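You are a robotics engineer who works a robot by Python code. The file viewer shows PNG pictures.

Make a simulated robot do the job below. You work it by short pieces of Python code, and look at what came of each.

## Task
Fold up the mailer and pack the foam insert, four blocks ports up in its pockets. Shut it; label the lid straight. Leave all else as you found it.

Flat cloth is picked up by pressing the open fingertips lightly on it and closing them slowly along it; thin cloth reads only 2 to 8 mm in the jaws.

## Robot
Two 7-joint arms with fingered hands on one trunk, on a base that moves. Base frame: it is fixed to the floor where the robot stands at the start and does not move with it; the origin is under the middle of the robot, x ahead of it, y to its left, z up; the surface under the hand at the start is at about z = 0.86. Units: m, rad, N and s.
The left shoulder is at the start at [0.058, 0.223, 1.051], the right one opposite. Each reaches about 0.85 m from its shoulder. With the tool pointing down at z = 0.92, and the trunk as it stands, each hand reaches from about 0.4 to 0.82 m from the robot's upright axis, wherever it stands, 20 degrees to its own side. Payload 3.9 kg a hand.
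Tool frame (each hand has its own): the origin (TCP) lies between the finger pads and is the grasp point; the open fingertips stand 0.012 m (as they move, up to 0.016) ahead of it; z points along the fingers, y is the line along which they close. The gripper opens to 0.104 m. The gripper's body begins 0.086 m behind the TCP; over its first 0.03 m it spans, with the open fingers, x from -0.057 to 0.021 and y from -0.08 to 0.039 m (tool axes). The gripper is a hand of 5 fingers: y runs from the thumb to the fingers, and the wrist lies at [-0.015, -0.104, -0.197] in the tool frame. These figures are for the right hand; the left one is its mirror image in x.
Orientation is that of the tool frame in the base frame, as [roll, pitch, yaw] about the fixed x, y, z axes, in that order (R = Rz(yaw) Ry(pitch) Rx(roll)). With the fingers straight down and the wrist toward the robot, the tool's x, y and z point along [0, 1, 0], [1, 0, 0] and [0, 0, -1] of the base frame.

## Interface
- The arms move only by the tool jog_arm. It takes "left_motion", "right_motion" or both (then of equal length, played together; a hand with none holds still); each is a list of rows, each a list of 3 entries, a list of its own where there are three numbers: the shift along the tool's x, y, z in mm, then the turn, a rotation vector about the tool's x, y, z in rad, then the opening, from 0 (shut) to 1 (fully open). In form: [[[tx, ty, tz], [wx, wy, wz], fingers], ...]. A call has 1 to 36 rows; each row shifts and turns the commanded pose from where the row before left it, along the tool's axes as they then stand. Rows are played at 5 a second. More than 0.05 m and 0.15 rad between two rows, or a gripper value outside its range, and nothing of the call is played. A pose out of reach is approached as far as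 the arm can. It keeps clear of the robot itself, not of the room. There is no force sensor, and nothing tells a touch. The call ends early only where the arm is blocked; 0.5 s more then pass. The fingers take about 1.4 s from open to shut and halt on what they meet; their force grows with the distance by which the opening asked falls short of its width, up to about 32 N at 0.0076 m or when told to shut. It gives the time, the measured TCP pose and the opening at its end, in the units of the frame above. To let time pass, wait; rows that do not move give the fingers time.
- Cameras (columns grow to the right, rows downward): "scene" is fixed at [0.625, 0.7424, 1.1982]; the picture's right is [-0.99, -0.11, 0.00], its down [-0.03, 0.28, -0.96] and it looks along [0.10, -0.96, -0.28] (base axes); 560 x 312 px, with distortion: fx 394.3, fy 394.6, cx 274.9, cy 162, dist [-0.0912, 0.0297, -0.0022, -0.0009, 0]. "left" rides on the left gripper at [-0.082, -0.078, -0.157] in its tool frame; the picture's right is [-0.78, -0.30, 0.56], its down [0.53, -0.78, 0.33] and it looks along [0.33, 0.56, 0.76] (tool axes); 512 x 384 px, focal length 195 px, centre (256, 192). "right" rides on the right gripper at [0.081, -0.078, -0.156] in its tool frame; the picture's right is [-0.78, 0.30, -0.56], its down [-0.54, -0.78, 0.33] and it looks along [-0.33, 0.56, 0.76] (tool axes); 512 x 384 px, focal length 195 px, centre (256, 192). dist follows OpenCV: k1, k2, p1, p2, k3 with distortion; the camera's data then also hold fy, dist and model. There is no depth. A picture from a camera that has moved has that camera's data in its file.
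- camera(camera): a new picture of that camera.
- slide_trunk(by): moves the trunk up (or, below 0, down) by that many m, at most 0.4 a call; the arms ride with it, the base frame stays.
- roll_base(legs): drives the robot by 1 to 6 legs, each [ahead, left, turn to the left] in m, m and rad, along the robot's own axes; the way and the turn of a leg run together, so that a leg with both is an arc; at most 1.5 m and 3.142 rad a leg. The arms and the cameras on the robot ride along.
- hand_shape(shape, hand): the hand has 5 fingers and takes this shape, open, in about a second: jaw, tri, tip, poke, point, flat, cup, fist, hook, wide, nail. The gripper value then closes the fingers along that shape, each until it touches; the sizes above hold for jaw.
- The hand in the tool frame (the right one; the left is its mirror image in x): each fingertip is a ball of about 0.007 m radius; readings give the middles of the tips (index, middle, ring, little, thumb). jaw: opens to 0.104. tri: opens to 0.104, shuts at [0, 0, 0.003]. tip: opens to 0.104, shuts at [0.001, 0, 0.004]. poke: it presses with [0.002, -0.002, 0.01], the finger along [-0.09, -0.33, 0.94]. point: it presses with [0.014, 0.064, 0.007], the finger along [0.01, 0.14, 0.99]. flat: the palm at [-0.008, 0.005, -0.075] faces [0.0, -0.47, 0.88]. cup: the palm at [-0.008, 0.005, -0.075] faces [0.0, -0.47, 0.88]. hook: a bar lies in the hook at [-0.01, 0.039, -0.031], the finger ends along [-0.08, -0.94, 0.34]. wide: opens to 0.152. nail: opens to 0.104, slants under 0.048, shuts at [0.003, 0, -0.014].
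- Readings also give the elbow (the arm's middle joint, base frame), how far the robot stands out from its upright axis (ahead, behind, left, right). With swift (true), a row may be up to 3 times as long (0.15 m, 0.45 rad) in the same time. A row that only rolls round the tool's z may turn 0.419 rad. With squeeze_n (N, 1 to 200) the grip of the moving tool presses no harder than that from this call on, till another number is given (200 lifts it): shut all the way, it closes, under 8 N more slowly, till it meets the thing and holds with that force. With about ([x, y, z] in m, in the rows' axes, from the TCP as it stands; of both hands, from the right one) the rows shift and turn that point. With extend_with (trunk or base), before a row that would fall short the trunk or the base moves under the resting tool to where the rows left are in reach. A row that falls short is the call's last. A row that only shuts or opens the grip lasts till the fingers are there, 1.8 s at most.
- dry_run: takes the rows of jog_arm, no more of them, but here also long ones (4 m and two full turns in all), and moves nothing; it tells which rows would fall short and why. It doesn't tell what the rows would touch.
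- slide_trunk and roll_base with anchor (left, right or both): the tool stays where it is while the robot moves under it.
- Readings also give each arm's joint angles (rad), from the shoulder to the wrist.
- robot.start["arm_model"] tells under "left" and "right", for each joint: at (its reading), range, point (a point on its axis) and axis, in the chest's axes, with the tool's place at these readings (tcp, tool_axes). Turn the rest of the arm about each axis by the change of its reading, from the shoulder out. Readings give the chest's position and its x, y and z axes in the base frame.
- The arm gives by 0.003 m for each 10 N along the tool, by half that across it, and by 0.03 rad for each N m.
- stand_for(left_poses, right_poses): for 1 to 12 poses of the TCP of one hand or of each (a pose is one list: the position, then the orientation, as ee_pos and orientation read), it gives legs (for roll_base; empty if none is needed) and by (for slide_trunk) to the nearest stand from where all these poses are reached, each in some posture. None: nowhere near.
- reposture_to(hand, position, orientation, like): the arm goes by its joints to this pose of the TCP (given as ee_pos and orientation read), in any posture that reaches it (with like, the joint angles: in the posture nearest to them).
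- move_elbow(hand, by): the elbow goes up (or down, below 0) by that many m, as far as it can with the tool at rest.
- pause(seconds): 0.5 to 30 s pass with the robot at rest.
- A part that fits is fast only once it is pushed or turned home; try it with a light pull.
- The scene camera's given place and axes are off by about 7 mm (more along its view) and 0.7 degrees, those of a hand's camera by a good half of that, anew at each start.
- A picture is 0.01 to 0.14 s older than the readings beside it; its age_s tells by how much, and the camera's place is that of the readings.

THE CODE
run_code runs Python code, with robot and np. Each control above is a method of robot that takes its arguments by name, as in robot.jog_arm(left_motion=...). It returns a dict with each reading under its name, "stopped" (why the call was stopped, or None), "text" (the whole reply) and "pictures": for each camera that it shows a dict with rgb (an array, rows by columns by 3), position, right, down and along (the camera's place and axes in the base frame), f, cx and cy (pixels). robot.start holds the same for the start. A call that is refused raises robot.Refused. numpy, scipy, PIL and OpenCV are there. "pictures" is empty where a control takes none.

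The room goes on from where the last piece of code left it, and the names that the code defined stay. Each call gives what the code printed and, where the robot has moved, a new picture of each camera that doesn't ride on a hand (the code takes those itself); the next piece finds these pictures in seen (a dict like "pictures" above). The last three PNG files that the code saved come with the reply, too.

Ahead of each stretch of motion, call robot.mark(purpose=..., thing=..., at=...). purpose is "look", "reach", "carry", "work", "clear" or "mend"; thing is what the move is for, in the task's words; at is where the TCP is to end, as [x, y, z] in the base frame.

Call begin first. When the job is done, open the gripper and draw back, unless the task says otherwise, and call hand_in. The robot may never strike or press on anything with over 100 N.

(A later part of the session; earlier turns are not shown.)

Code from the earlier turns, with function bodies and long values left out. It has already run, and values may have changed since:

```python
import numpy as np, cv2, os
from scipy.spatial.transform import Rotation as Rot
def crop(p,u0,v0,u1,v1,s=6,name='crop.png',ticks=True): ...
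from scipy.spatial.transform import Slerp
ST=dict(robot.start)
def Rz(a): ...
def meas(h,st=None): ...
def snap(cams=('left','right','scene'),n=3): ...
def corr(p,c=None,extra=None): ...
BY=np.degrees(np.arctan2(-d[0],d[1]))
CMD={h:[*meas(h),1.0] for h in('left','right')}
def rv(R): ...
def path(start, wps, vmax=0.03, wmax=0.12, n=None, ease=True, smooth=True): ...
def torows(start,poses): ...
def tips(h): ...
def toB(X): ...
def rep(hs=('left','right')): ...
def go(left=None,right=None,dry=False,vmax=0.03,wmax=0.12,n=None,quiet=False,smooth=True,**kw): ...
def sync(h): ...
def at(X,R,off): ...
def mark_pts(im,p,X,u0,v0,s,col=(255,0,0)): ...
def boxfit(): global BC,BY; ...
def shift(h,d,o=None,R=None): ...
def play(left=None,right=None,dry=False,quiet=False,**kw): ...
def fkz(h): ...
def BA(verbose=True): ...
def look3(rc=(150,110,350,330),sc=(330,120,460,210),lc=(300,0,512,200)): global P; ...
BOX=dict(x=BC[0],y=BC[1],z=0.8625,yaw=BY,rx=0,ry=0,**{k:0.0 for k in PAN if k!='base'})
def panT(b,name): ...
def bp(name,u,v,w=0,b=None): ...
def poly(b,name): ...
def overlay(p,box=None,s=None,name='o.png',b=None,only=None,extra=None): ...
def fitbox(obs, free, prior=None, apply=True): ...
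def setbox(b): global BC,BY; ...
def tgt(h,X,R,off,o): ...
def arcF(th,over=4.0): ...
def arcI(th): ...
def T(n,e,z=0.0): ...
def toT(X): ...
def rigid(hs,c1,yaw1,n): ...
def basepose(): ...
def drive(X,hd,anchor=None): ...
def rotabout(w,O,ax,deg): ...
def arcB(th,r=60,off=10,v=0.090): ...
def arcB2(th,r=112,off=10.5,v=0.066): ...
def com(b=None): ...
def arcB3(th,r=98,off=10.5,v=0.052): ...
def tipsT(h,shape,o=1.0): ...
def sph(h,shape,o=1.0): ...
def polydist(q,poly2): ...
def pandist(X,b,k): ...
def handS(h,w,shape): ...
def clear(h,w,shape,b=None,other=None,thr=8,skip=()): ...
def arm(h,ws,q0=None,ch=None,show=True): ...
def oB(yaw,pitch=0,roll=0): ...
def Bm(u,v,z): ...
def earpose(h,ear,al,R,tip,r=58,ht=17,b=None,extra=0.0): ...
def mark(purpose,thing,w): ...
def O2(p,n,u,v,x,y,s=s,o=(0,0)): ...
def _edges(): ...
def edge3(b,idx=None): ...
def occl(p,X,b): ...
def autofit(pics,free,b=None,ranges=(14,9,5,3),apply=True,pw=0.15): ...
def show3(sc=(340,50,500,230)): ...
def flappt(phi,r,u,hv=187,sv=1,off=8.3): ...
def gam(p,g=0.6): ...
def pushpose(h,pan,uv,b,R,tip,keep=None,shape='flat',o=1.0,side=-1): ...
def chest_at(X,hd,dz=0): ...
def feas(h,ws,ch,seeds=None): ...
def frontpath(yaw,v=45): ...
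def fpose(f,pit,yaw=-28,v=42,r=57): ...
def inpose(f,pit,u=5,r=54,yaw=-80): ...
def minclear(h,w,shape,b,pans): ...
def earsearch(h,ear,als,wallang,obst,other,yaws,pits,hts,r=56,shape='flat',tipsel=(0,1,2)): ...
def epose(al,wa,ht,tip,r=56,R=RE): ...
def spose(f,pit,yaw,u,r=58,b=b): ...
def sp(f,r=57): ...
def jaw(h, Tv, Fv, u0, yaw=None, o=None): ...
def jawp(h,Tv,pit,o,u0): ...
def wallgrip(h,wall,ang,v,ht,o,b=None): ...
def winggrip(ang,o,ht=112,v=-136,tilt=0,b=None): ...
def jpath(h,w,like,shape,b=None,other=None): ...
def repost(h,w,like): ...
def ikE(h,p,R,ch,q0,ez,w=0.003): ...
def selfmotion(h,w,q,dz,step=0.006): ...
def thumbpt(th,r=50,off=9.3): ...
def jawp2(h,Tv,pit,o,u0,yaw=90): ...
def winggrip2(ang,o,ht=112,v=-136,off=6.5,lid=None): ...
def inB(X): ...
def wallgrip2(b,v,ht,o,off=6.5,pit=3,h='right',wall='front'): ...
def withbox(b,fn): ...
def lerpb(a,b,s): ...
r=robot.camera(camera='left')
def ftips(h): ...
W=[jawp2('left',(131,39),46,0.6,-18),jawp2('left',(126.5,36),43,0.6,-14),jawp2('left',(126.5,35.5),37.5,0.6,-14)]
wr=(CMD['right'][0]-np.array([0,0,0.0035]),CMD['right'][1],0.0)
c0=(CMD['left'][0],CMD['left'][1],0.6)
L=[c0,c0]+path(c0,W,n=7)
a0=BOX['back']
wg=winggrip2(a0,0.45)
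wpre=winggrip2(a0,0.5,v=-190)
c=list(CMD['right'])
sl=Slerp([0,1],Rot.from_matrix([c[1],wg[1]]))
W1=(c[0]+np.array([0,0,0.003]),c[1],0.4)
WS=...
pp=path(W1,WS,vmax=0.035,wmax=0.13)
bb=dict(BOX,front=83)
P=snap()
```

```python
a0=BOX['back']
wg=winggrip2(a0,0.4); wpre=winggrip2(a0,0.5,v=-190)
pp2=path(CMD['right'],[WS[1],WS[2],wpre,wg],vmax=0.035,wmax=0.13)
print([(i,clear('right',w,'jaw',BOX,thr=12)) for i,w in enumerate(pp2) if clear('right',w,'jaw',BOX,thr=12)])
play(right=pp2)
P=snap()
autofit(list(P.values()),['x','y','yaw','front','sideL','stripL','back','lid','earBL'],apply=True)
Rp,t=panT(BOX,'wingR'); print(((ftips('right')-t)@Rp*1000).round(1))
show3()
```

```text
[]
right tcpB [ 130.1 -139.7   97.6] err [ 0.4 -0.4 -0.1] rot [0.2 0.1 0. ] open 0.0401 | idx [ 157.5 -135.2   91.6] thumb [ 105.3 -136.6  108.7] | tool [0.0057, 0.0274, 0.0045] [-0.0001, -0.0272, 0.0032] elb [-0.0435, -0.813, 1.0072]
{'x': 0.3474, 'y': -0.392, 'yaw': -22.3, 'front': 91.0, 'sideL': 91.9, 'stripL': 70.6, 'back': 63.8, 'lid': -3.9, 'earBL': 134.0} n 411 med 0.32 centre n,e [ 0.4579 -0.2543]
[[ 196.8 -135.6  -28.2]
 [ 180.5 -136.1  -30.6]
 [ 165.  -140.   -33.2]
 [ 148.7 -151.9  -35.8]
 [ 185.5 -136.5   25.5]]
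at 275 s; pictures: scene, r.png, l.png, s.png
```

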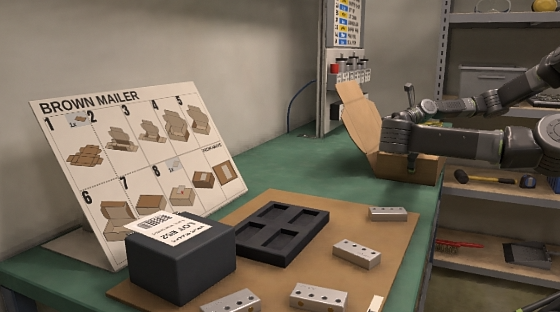

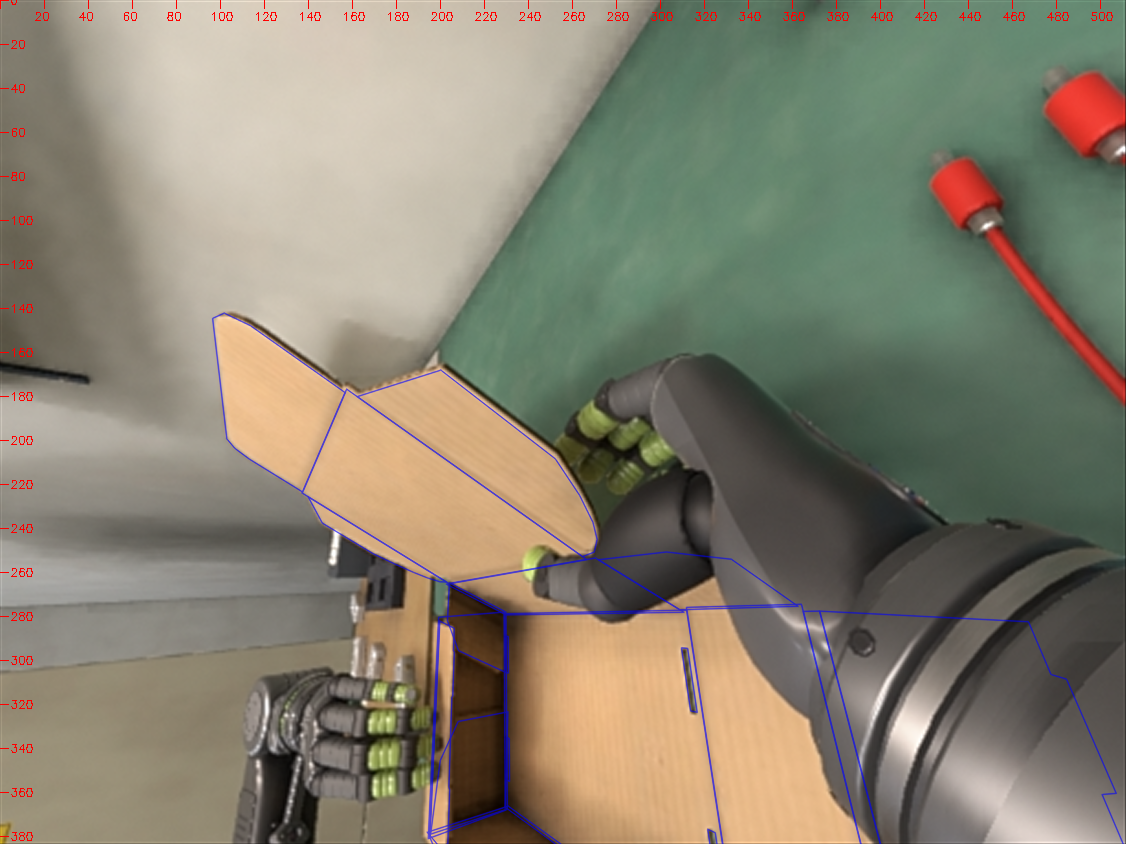

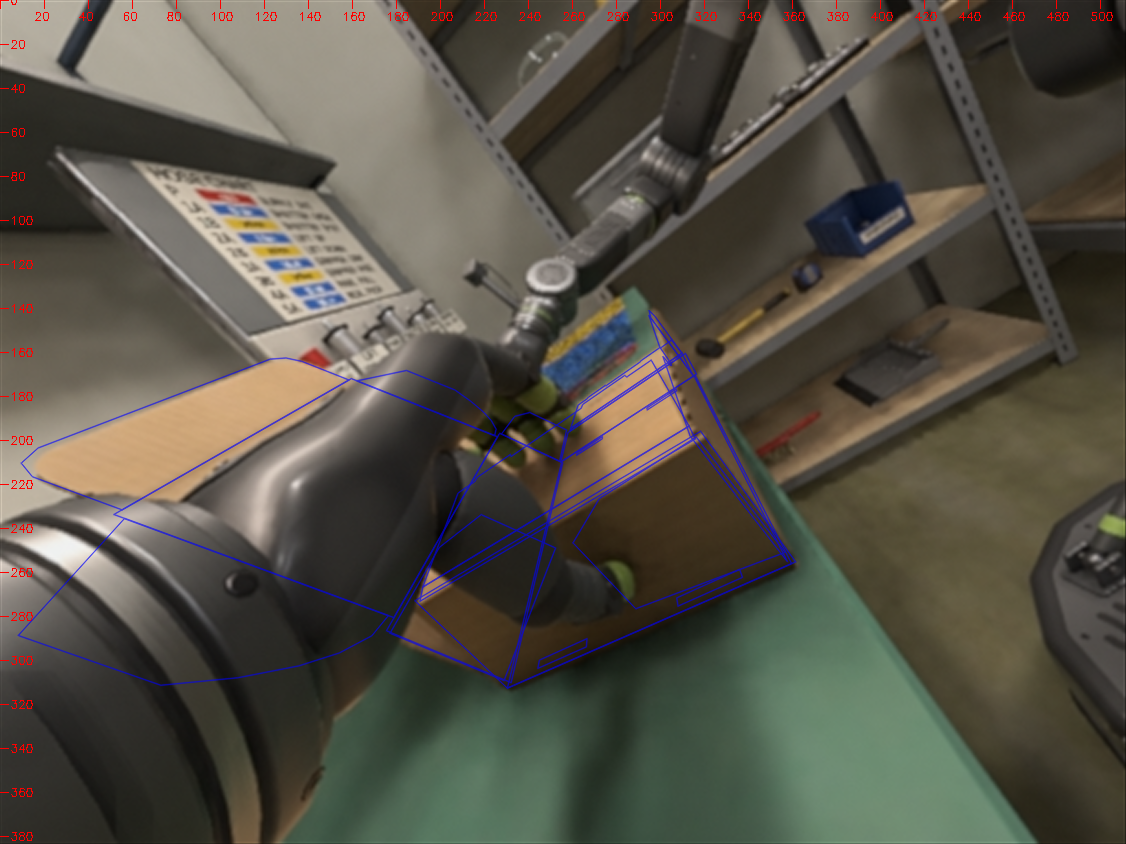

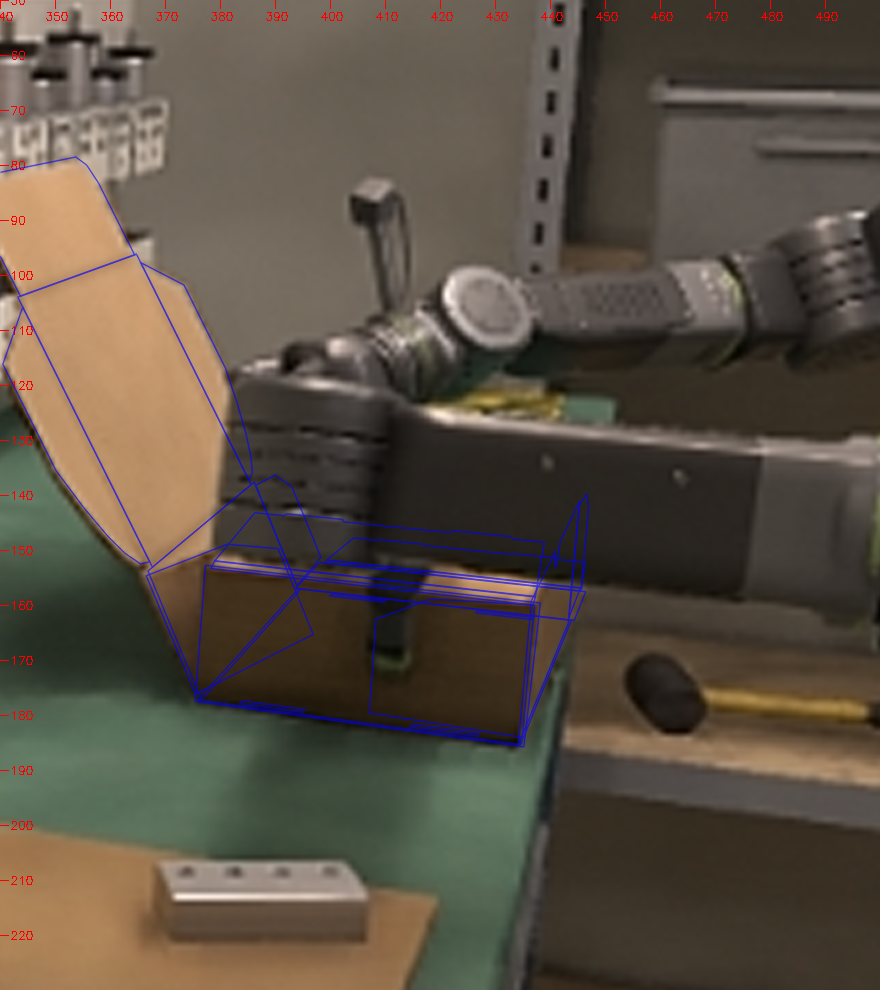

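```python
a0=BOX['back']
ws=[winggrip2(a,0.0) for a in (a0+6,a0+13,a0+20,90.5)]
ws=[(w[0]-np.array([0,0,0.0005]),w[1],0.0) for w in ws]
mark('work','mailer back wall',ws[-1])
c=CMD['right']; c1=(c[0],c[1],0.0)
play(right=[c1]+path(c1,ws,n=9))
P=snap(); setbox(dict(BOX,back=89,earBL=95,stripL=75))
autofit(list(P.values()),['x','y','yaw','front','sideL','stripL','back','lid','earBL','earFL'],apply=True)
rep(['left'])
overlay(P['right'],name='r.png',s=2.2); 
im=crop(gam(P['right']['rgb'],0.6) if False else P['right'],140,220,300,384,s=6,name='r2.png'); overlay(P['left'],name='l.png',s=2.2)
```

```text
right tcpB [  80.3 -140.1  108.9] err [ 0.8 -0.7 -1.2] rot [ 0.2  0.5 -0.1] open 0.0009 | idx [  87.9 -136.8  115.4] thumb [  74.6 -138.5  110.4] | tool [0.0062, 0.0078, 0.0033] [0.0018, -0.0057, 0.0016] elb [-0.0964, -0.7568, 0.923]
{'x': 0.3405, 'y': -0.3941, 'yaw': -24.6, 'front': 92.0, 'sideL': 95.9, 'stripL': 68.6, 'back': 85.0, 'lid': -4.1, 'earBL': 101.8, 'earFL': 91.1} n 476 med 0.51 centre n,e [ 0.4521 -0.2587]
left tcpB [-12.9 101.7  63.4] err [ 2.3  0.4 -0.2] rot [-0.  -0.1  0.3] open 0.0576 | idx [-17.7  72.   81.1] thumb [-15.  130.2  38.1] | tool [-0.0062, 0.0342, 0.0039] [-0.0008, -0.038, 0.0027] elb [0.1689, -0.0253, 1.0282]
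at 280 s; pictures: scene, r.png, r2.png, l.png
```

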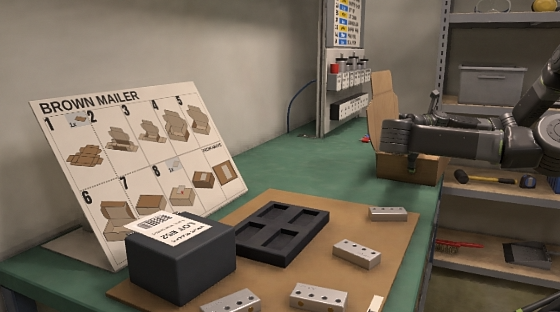

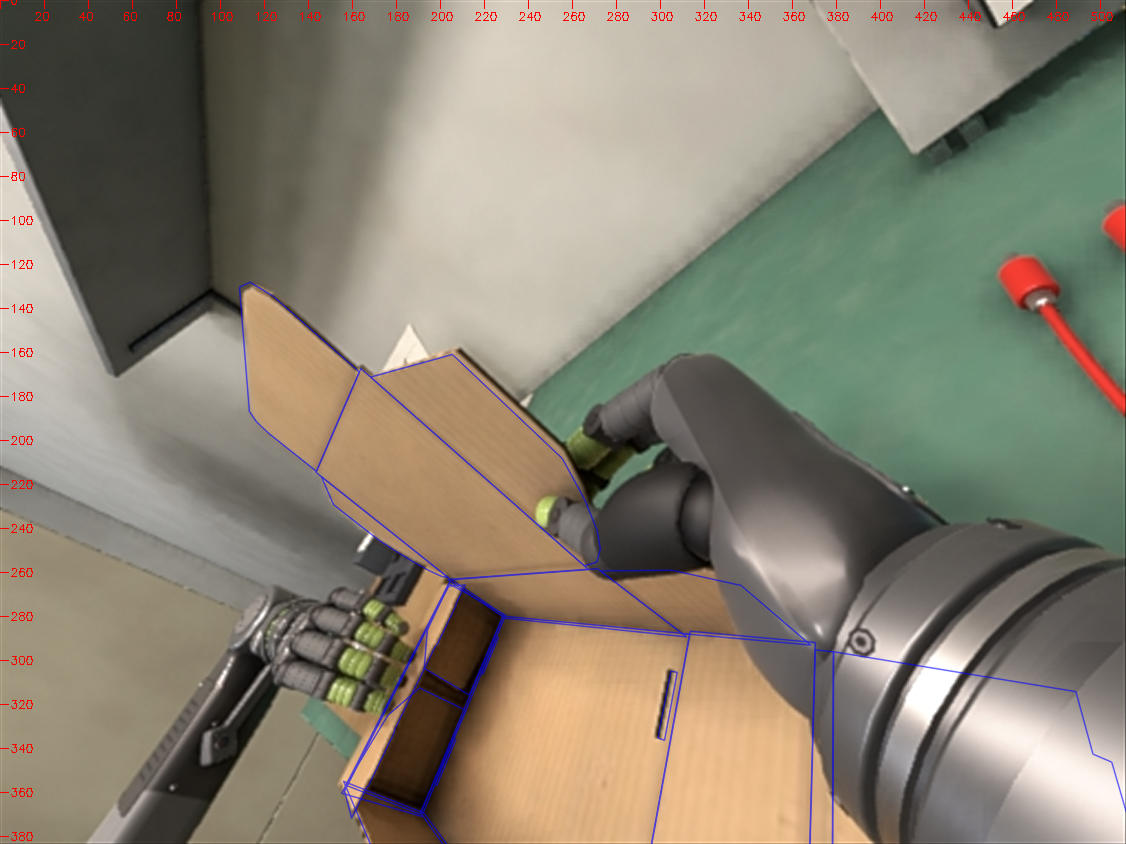

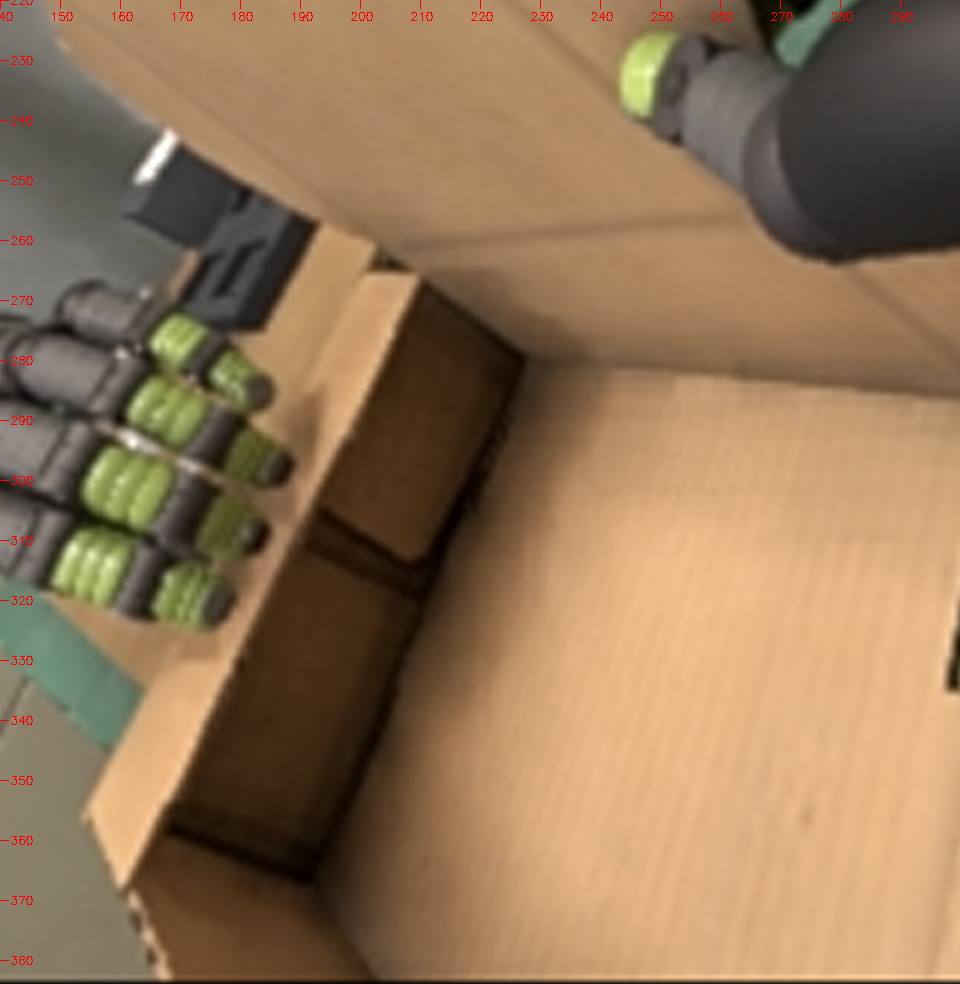

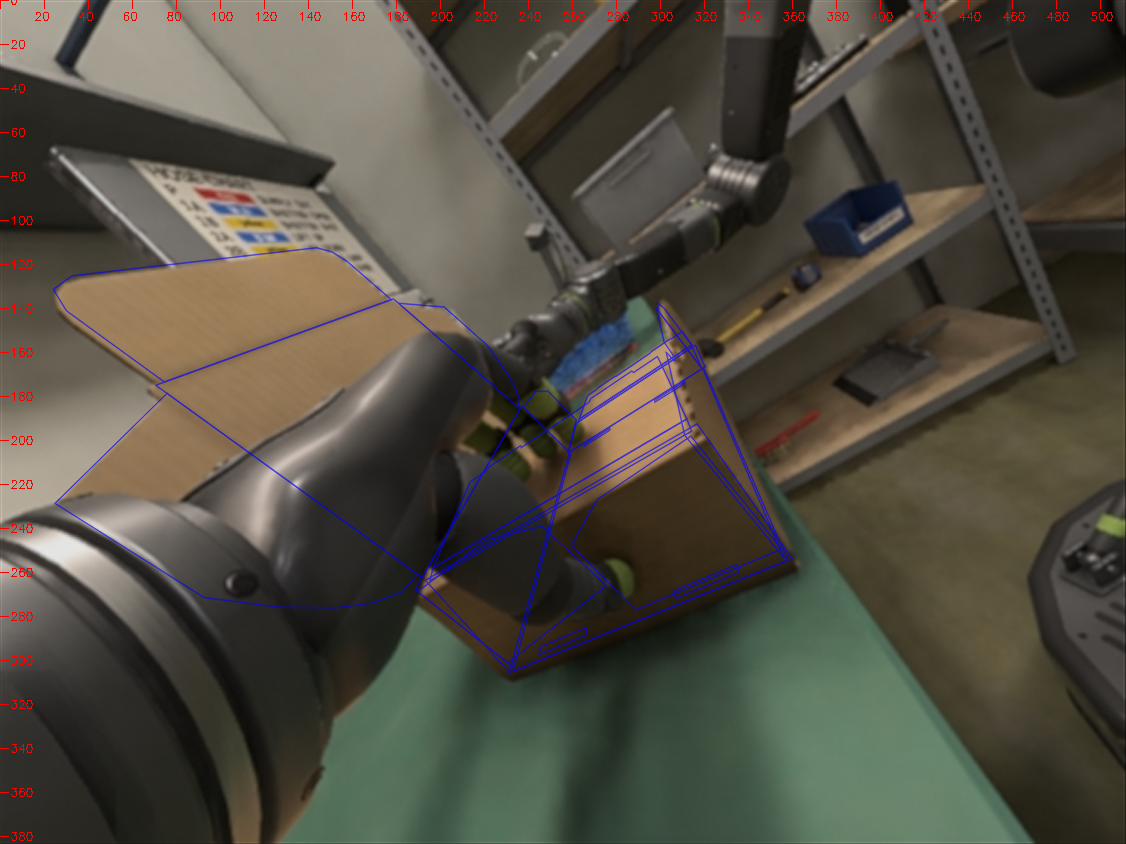

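```python
setbox(dict(BOX,x=0.346,y=-0.391,yaw=-23,sideL=91,stripL=74,back=87,earBL=96,earFL=94))
b=autofit(list(P.values()),['x','y','z','rx','ry','yaw','front','sideL','stripL','back','lid','earBL','earFL','wingR'],apply=True)
b=autofit(list(P.values()),['x','y','z','rx','ry','yaw','front','sideL','stripL','back','lid','earBL','earFL','wingR'],apply=True)
print(inB(ftips('left')).round(1)); print([pandist(ftips('left'),BOX,k).round(1) for k in ('sideL','inL')])
pg=dict(P['right']); pg['rgb']=(255*(pg['rgb']/255.)**0.5).astype(np.uint8)
overlay(pg,box=(140,240,260,384),name='r.png',s=7.5); crop(pg,140,240,260,384,s=7.5,name='r2.png'); overlay(P['left'],box=(170,130,390,340),s=5,name='l.png')
```

```text
{'x': 0.3408, 'y': -0.3941, 'z': 0.8606, 'rx': -0.6, 'ry': -0.6, 'yaw': -24.8, 'front': 91.8, 'sideL': 96.8, 'stripL': 65.7, 'back': 85.4, 'lid': -4.9, 'earBL': 98.5, 'earFL': 84.0, 'wingR': -4.3} n 488 med 0.4 centre n,e [ 0.4523 -0.2586]
{'x': 0.3407, 'y': -0.3942, 'z': 0.8606, 'rx': -0.6, 'ry': -0.7, 'yaw': -24.8, 'front': 91.8, 'sideL': 98.4, 'stripL': 63.5, 'back': 85.3, 'lid': -4.9, 'earBL': 99.0, 'earFL': 83.7, 'wingR': -4.4} n 488 med 0.38 centre n,e [ 0.4523 -0.2587]
[[-1.720e+01  7.100e+01  8.400e+01]
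 [-1.000e-01  7.110e+01  8.470e+01]
 [ 1.670e+01  7.770e+01  8.500e+01]
 [ 3.050e+01  8.510e+01  9.570e+01]
 [-1.510e+01  1.296e+02  4.170e+01]]
[array([39.6, 39.8, 34.2, 36. , 16.6]), array([ 8. ,  8.7, 10.2, 22. , 39.3])]
at 280 s; pictures: r.png, r2.png, l.png
```

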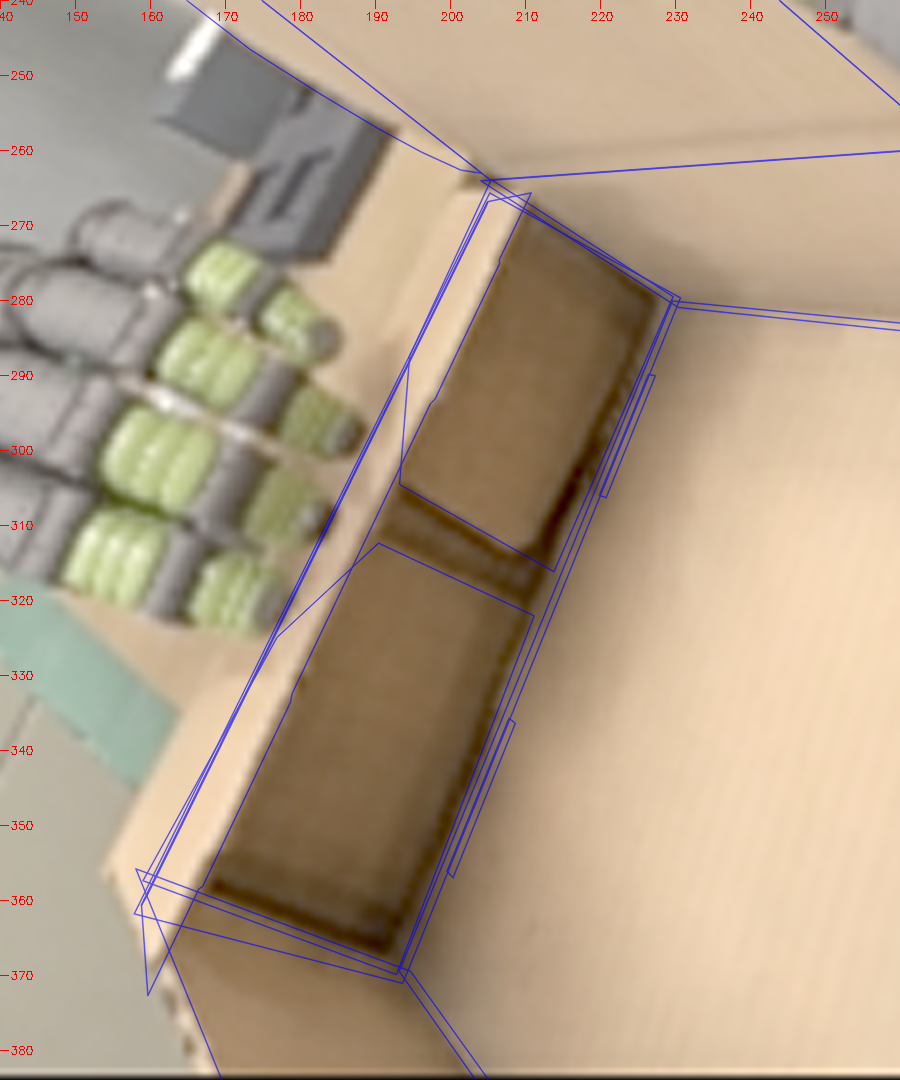

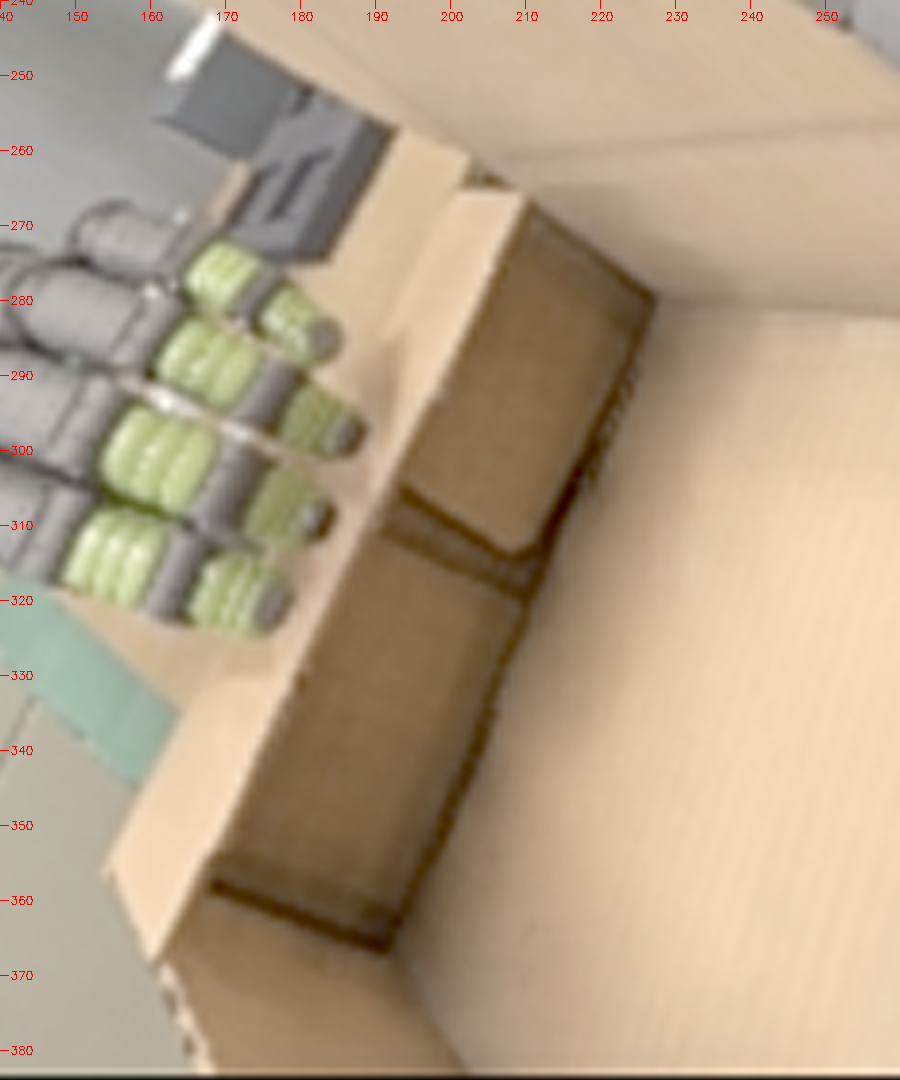

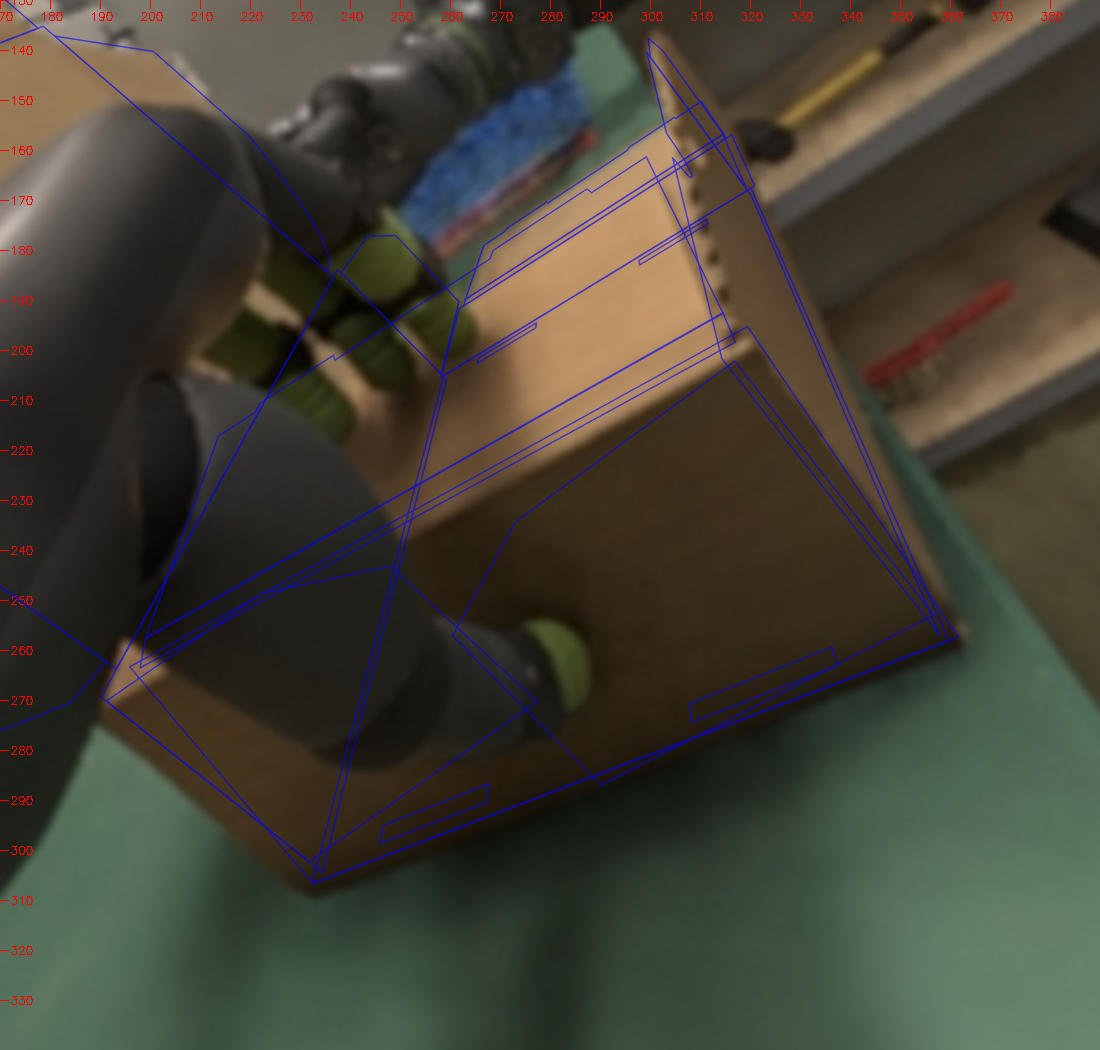

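```python
setbox(dict(BOX,z=0.8625,rx=0,ry=0,sideL=89,stripL=74,earFL=94,earBL=99,x=0.343,y=-0.392))
autofit([P['left'],P['scene']],['x','y','yaw','stripL','back'],apply=True)
print(inB(ftips('left')).round(1))
def rollpt(d,r=40,H=(111,68),off=8.3):
    t=np.radians(d); return (H[0]-r*np.cos(t)-off*np.sin(t),H[1]-r*np.sin(t)+off*np.cos(t))
W=[jaw('left',(127,37),rollpt(8),-14),jaw('left',(127,35),rollpt(26),-14),jaw('left',(127,33),rollpt(45),-14)]
for w,d in zip(W,(8,26,45)): print(round(w[2],2),clear('left',w,'jaw',dict(BOX,sideL=90,stripL=90,inL=d),thr=10))
c=CMD['right']; vax=Rz(BY)@np.array([0,1,0]); wr=rotabout(c,c[0],vax,-7); wr=(wr[0]+Rz(BY)@np.array([-0.004,0,-0.0005]),wr[1],0.0)
arm('left',W); go(left=W,right=[wr],dry=True)
print([round(w[2],3) for w in path(CMD['left'],W,n=6,ease=False)])
```

```text
{'x': 0.34, 'y': -0.3904, 'yaw': -25.0, 'stripL': 71.5, 'back': 85.4} n 266 med 0.52 centre n,e [ 0.4504 -0.2553]
[[-16.1  68.6  81.1]
 [  0.9  68.8  82. ]
 [ 17.7  75.4  82.4]
 [ 31.4  83.   93.2]
 [-13.7 126.8  38.1]]
0.49 ['earFL:thT 7', 'sideL:thT -0', 'inL:midT -1']
0.43 ['earFL:thT 7', 'sideL:thT -0', 'inL:midT -1']
0.35 ['earFL:thT 7', 'sideL:thT -0', 'inL:midT -1']
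left [ 1.1   0.4  -0.85  0.86  2.08 -1.63 -1.56] err 0.0 0.0 elbB [-301.  257.  178.] wrB [  0. 289. 175.]
left [ 1.12  0.43 -0.9   0.95  1.99 -1.58 -1.49] err 0.0 0.0 elbB [-302.  263.  184.] wrB [  1. 271. 194.]
left [ 1.15  0.44 -0.96  1.03  1.9  -1.55 -1.43] err 0.0 0.0 elbB [-301.  267.  191.] wrB [  1. 250. 210.]
left [ 1.15  0.44 -0.96  1.03  1.9  -1.55 -1.43] err 0.0 0.0 elbB [-301.  267.  191.] wrB [  1. 250. 210.]
5 rows: ['every row is in reach']
[0.541, 0.486, 0.459, 0.431, 0.392, 0.353]
at 280 s; pictures: scene
```

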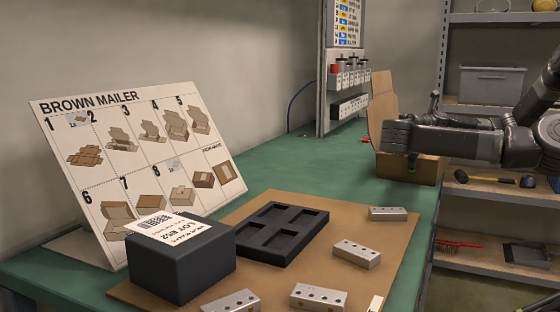

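```python
L=path(CMD['left'],W,n=6,ease=False); oo=np.linspace(0.6,W[-1][2],7)[1:]; L=[(w[0],w[1],float(o)) for w,o in zip(L,oo)]
mark('work','mailer left inner wall',W[-1])
play(left=[tuple(CMD['left'])]+L,right=path(CMD['right'],[wr],n=3))
P=snap(); setbox(dict(BOX,back=89,stripL=95,inL=35,earBL=94))
print(inB(ftips('left')).round(1))
autofit(list(P.values()),['x','y','yaw','front','back','lid','inL'],apply=True)
pg=dict(P['right']); pg['rgb']=gam(pg,0.6)
overlay(pg,box=(110,220,280,384),name='r.png',s=6.5); crop(pg,110,220,280,384,s=6.5,name='r2.png'); overlay(P['left'],box=(170,130,390,340),s=5,name='l.png')
```

```text
left tcpB [-12.1 101.4  45.5] err [2.3 0.3 1.2] rot [-0.   0.  -0.1] open 0.0402 | idx [-18.2  74.9  47.8] thumb [-12.  126.5  36.2] | tool [-0.0061, 0.0263, 0.0042] [0.0, -0.0266, 0.0029] elb [0.179, -0.0233, 1.0524]
right tcpB [  91.3 -132.6  109. ] err [ 1.8  1.2 -0.6] rot [ 0.3 -0.   0.2] open 0.0006 | idx [  97.7 -129.   116.5] thumb [  85.3 -131.3  109.8] | tool [0.0062, 0.0078, 0.0033] [0.0018, -0.0057, 0.0016] elb [-0.1023, -0.7254, 0.8994]
[[-18.2  74.9  47.8]
 [ -1.   74.8  47.9]
 [ 14.9  76.9  51.4]
 [ 31.6  80.4  64.8]
 [-12.  126.5  36.2]]
{'x': 0.3419, 'y': -0.3899, 'yaw': -24.2, 'front': 91.5, 'back': 88.7, 'lid': -4.4, 'inL': 35.1} n 500 med 0.46 centre n,e [ 0.452  -0.2542]
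at 282 s; pictures: scene, r.png, r2.png, l.png
```

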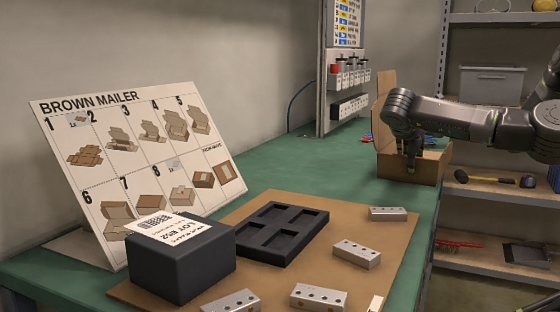

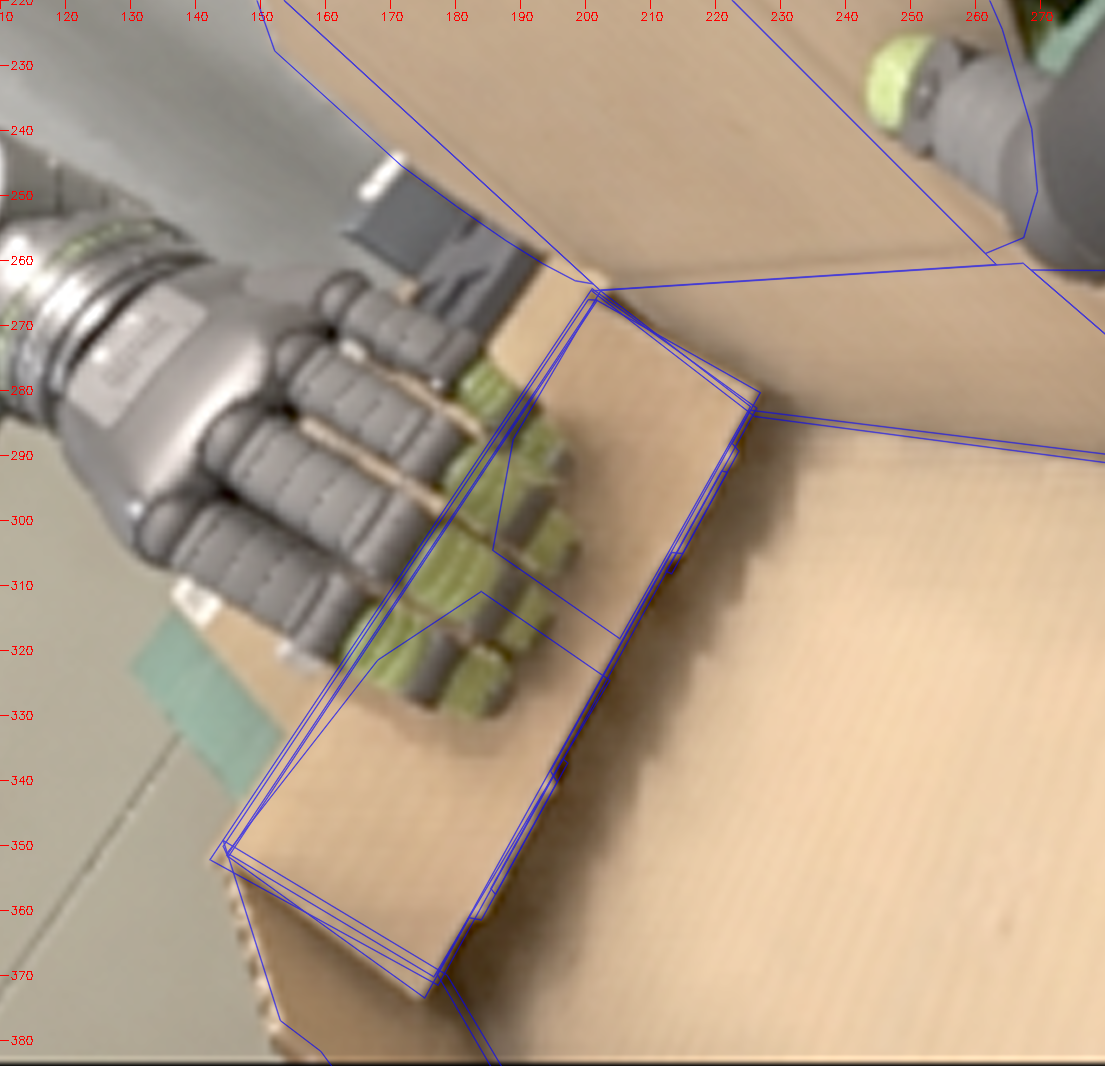

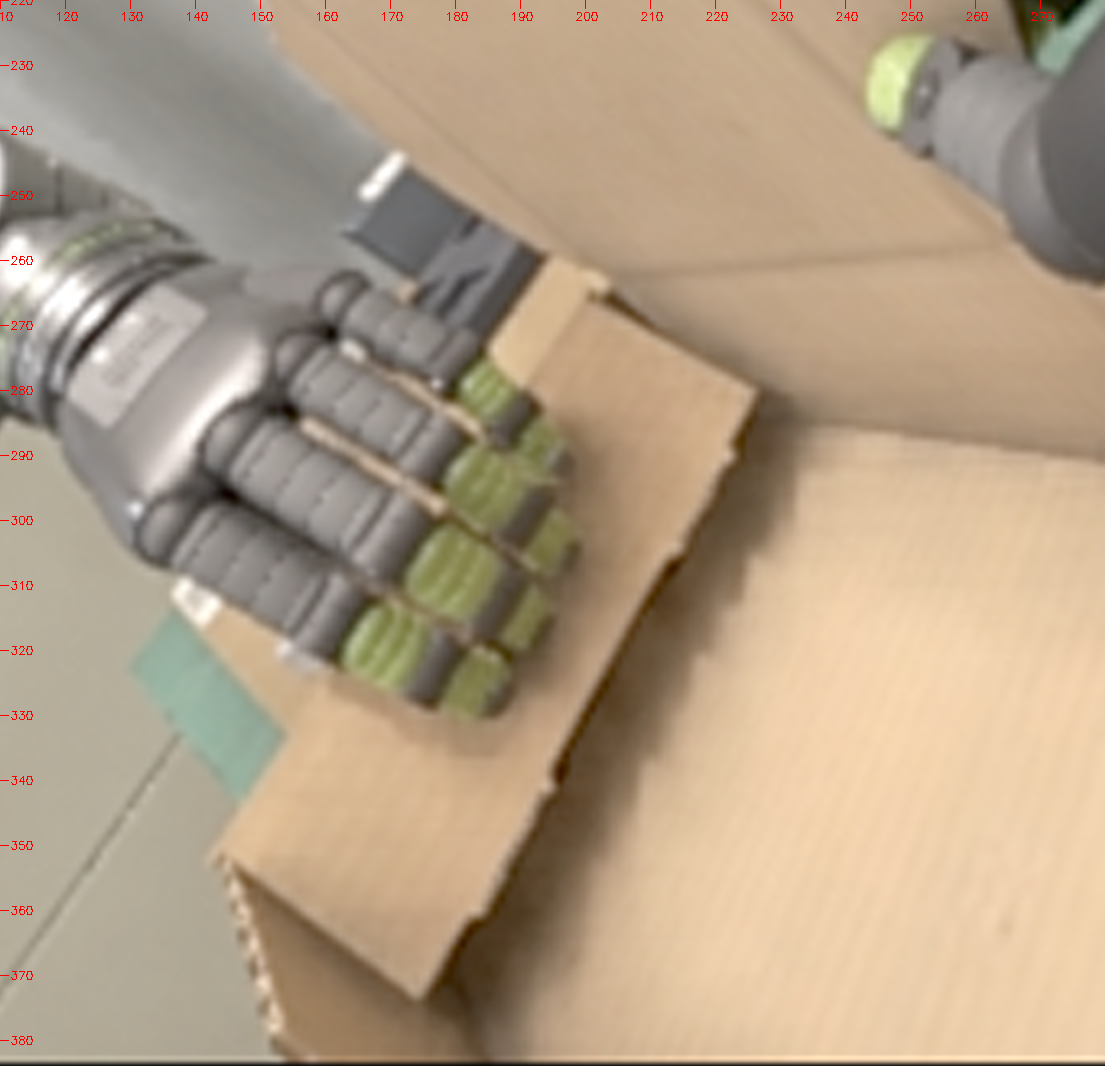

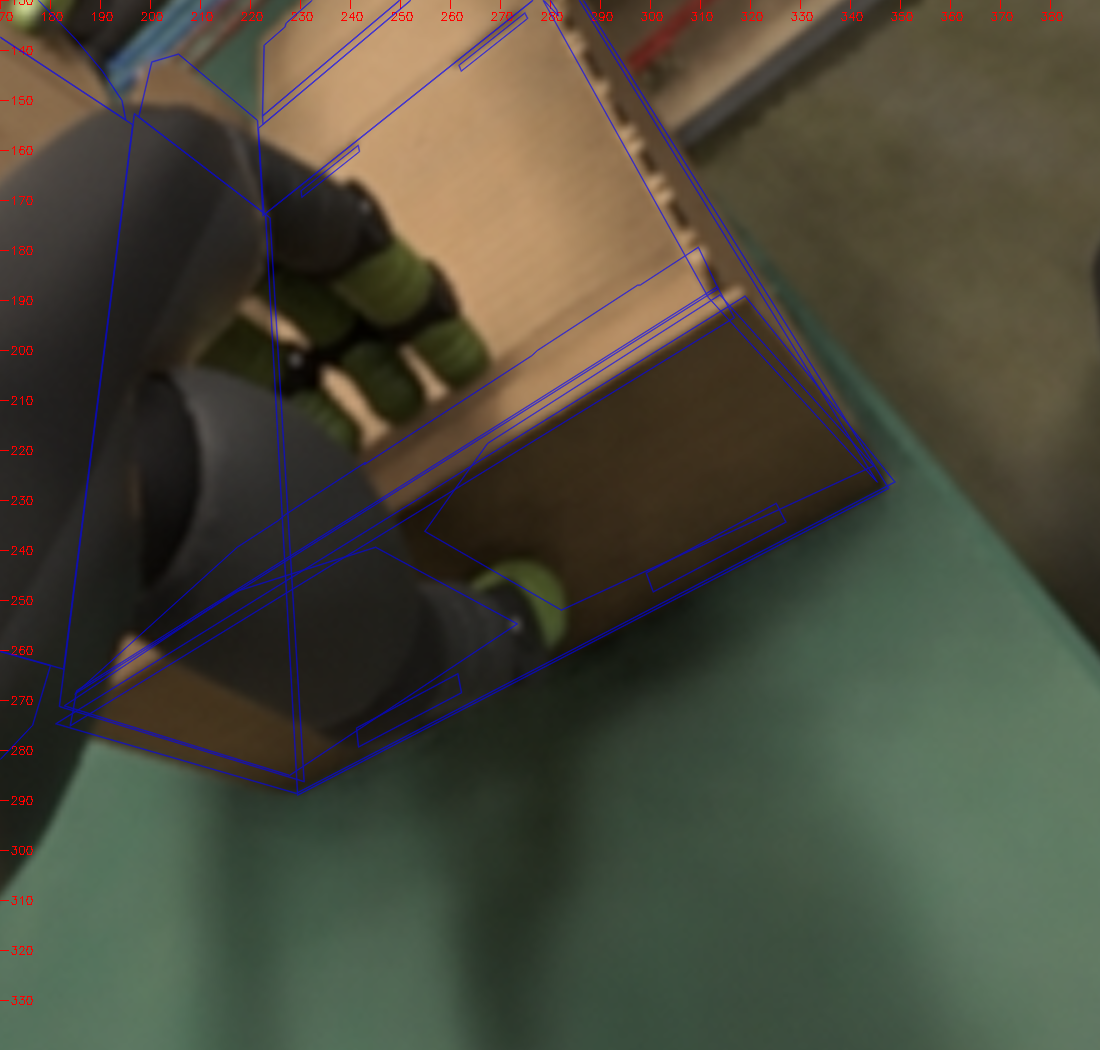

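```python
W=[jaw('left',(127,31),rollpt(60,r=41),-14),jaw('left',(127,29),rollpt(75,r=41),-14),jaw('left',(127,28),rollpt(90,r=41),-14)]
print([round(w[2],2) for w in W])
L=path(CMD['left'],W,n=6,ease=False); oo=np.linspace(CMD['left'][2],0.08,7)[1:]; L=[(w[0],w[1],float(o)) for w,o in zip(L,oo)]
L.append((L[-1][0],L[-1][1],0.0))
mark('work','mailer left inner wall',W[-1])
r=play(left=L)
print(r['text'])
P=snap(); setbox(dict(BOX,back=89,stripL=90,inL=88,earBL=90,earFL=90,sideL=90))
print(inB(ftips('left')).round(1))
autofit(list(P.values()),['x','y','yaw','front','back','lid','inL'],apply=True)
pg=dict(P['right']); pg['rgb']=gam(pg,0.6)
overlay(pg,box=(110,220,280,384),name='r.png',s=6.5); crop(pg,110,220,280,384,s=6.5,name='r2.png'); overlay(P['left'],box=(170,100,390,310),s=5,name='l.png')
```

```text
[0.28, 0.19, 0.09]
left tcpB [-12.5 112.8  35.1] err [ 1.9 -0.5  2.4] rot [ 0.  -0.2  0. ] open 0.0164 | idx [-17.9  99.8  31.3] thumb [-12.4 124.2  35. ] | tool [-0.0054, 0.0131, 0.0032] [0.0001, -0.0114, 0.0006] elb [0.1853, -0.0182, 1.0717]
time: 284.2
left_ee_pos: [0.3768, -0.2819, 0.8976]
left_orientation: [-3.099, -0.003, -0.423]
left_opening: 0.0164
left_shape: jaw
left_fingertips: [[-0.0054, 0.0131, 0.0032], [0.011, 0.0132, 0.0027], [0.0275, 0.0159, -0.0009], [0.0429, 0.0116, -0.0139], [0.0001, -0.0114, 0.0006]]
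left_joint angles: [1.21, 0.452, -1.08, 1.154, 1.698, -1.513, -1.278]
left_elbow: [0.1853, -0.0182, 1.0717]
right_ee_pos: [0.3665, -0.5491, 0.9718]
right_orientation: [1.588, -1.398, 2.739]
right_opening: 0.0
right_shape: jaw
right_fingertips: [[0.0072, 0.0079, 0.0036], [-0.0108, 0.0043, 0.0035], [-0.027, 0.0006, -0.0009], [-0.042, 0.0043, -0.0119], [0.0018, -0.0057, 0.0016]]
right_joint angles: [0.236, 0.517, -0.216, 1.681, 1.955, -0.419, 0.087]
right_elbow: [-0.1005, -0.7213, 0.9042]
left joints allow a turn about the tool's z of: [1.745, -4.014]
trunk travel left (down, up): [-0.294, 0.097]
robot x, y, heading: [-0.1541, -0.3308, -0.113]
stands out: [0.621, 0.37, 0.429, 0.453]
chest position: [-0.1735, -0.3316, 1.1802]
chest axes: [[0.9929, -0.1138, -0.036], [0.1139, 0.9935, 0.0005], [0.0357, -0.0046, 0.9994]]
[[-17.9  99.8  31.3]
 [ -1.5  99.7  31.9]
 [ 15.   96.8  35.4]
 [ 30.3 100.6  48.6]
 [-12.4 124.2  35. ]]
{'x': 0.3415, 'y': -0.3909, 'yaw': -24.4, 'front': 90.1, 'back': 88.8, 'lid': -3.8, 'inL': 83.5} n 523 med 0.48 centre n,e [ 0.452  -0.2552]
at 284 s; pictures: scene, r.png, r2.png, l.png
```

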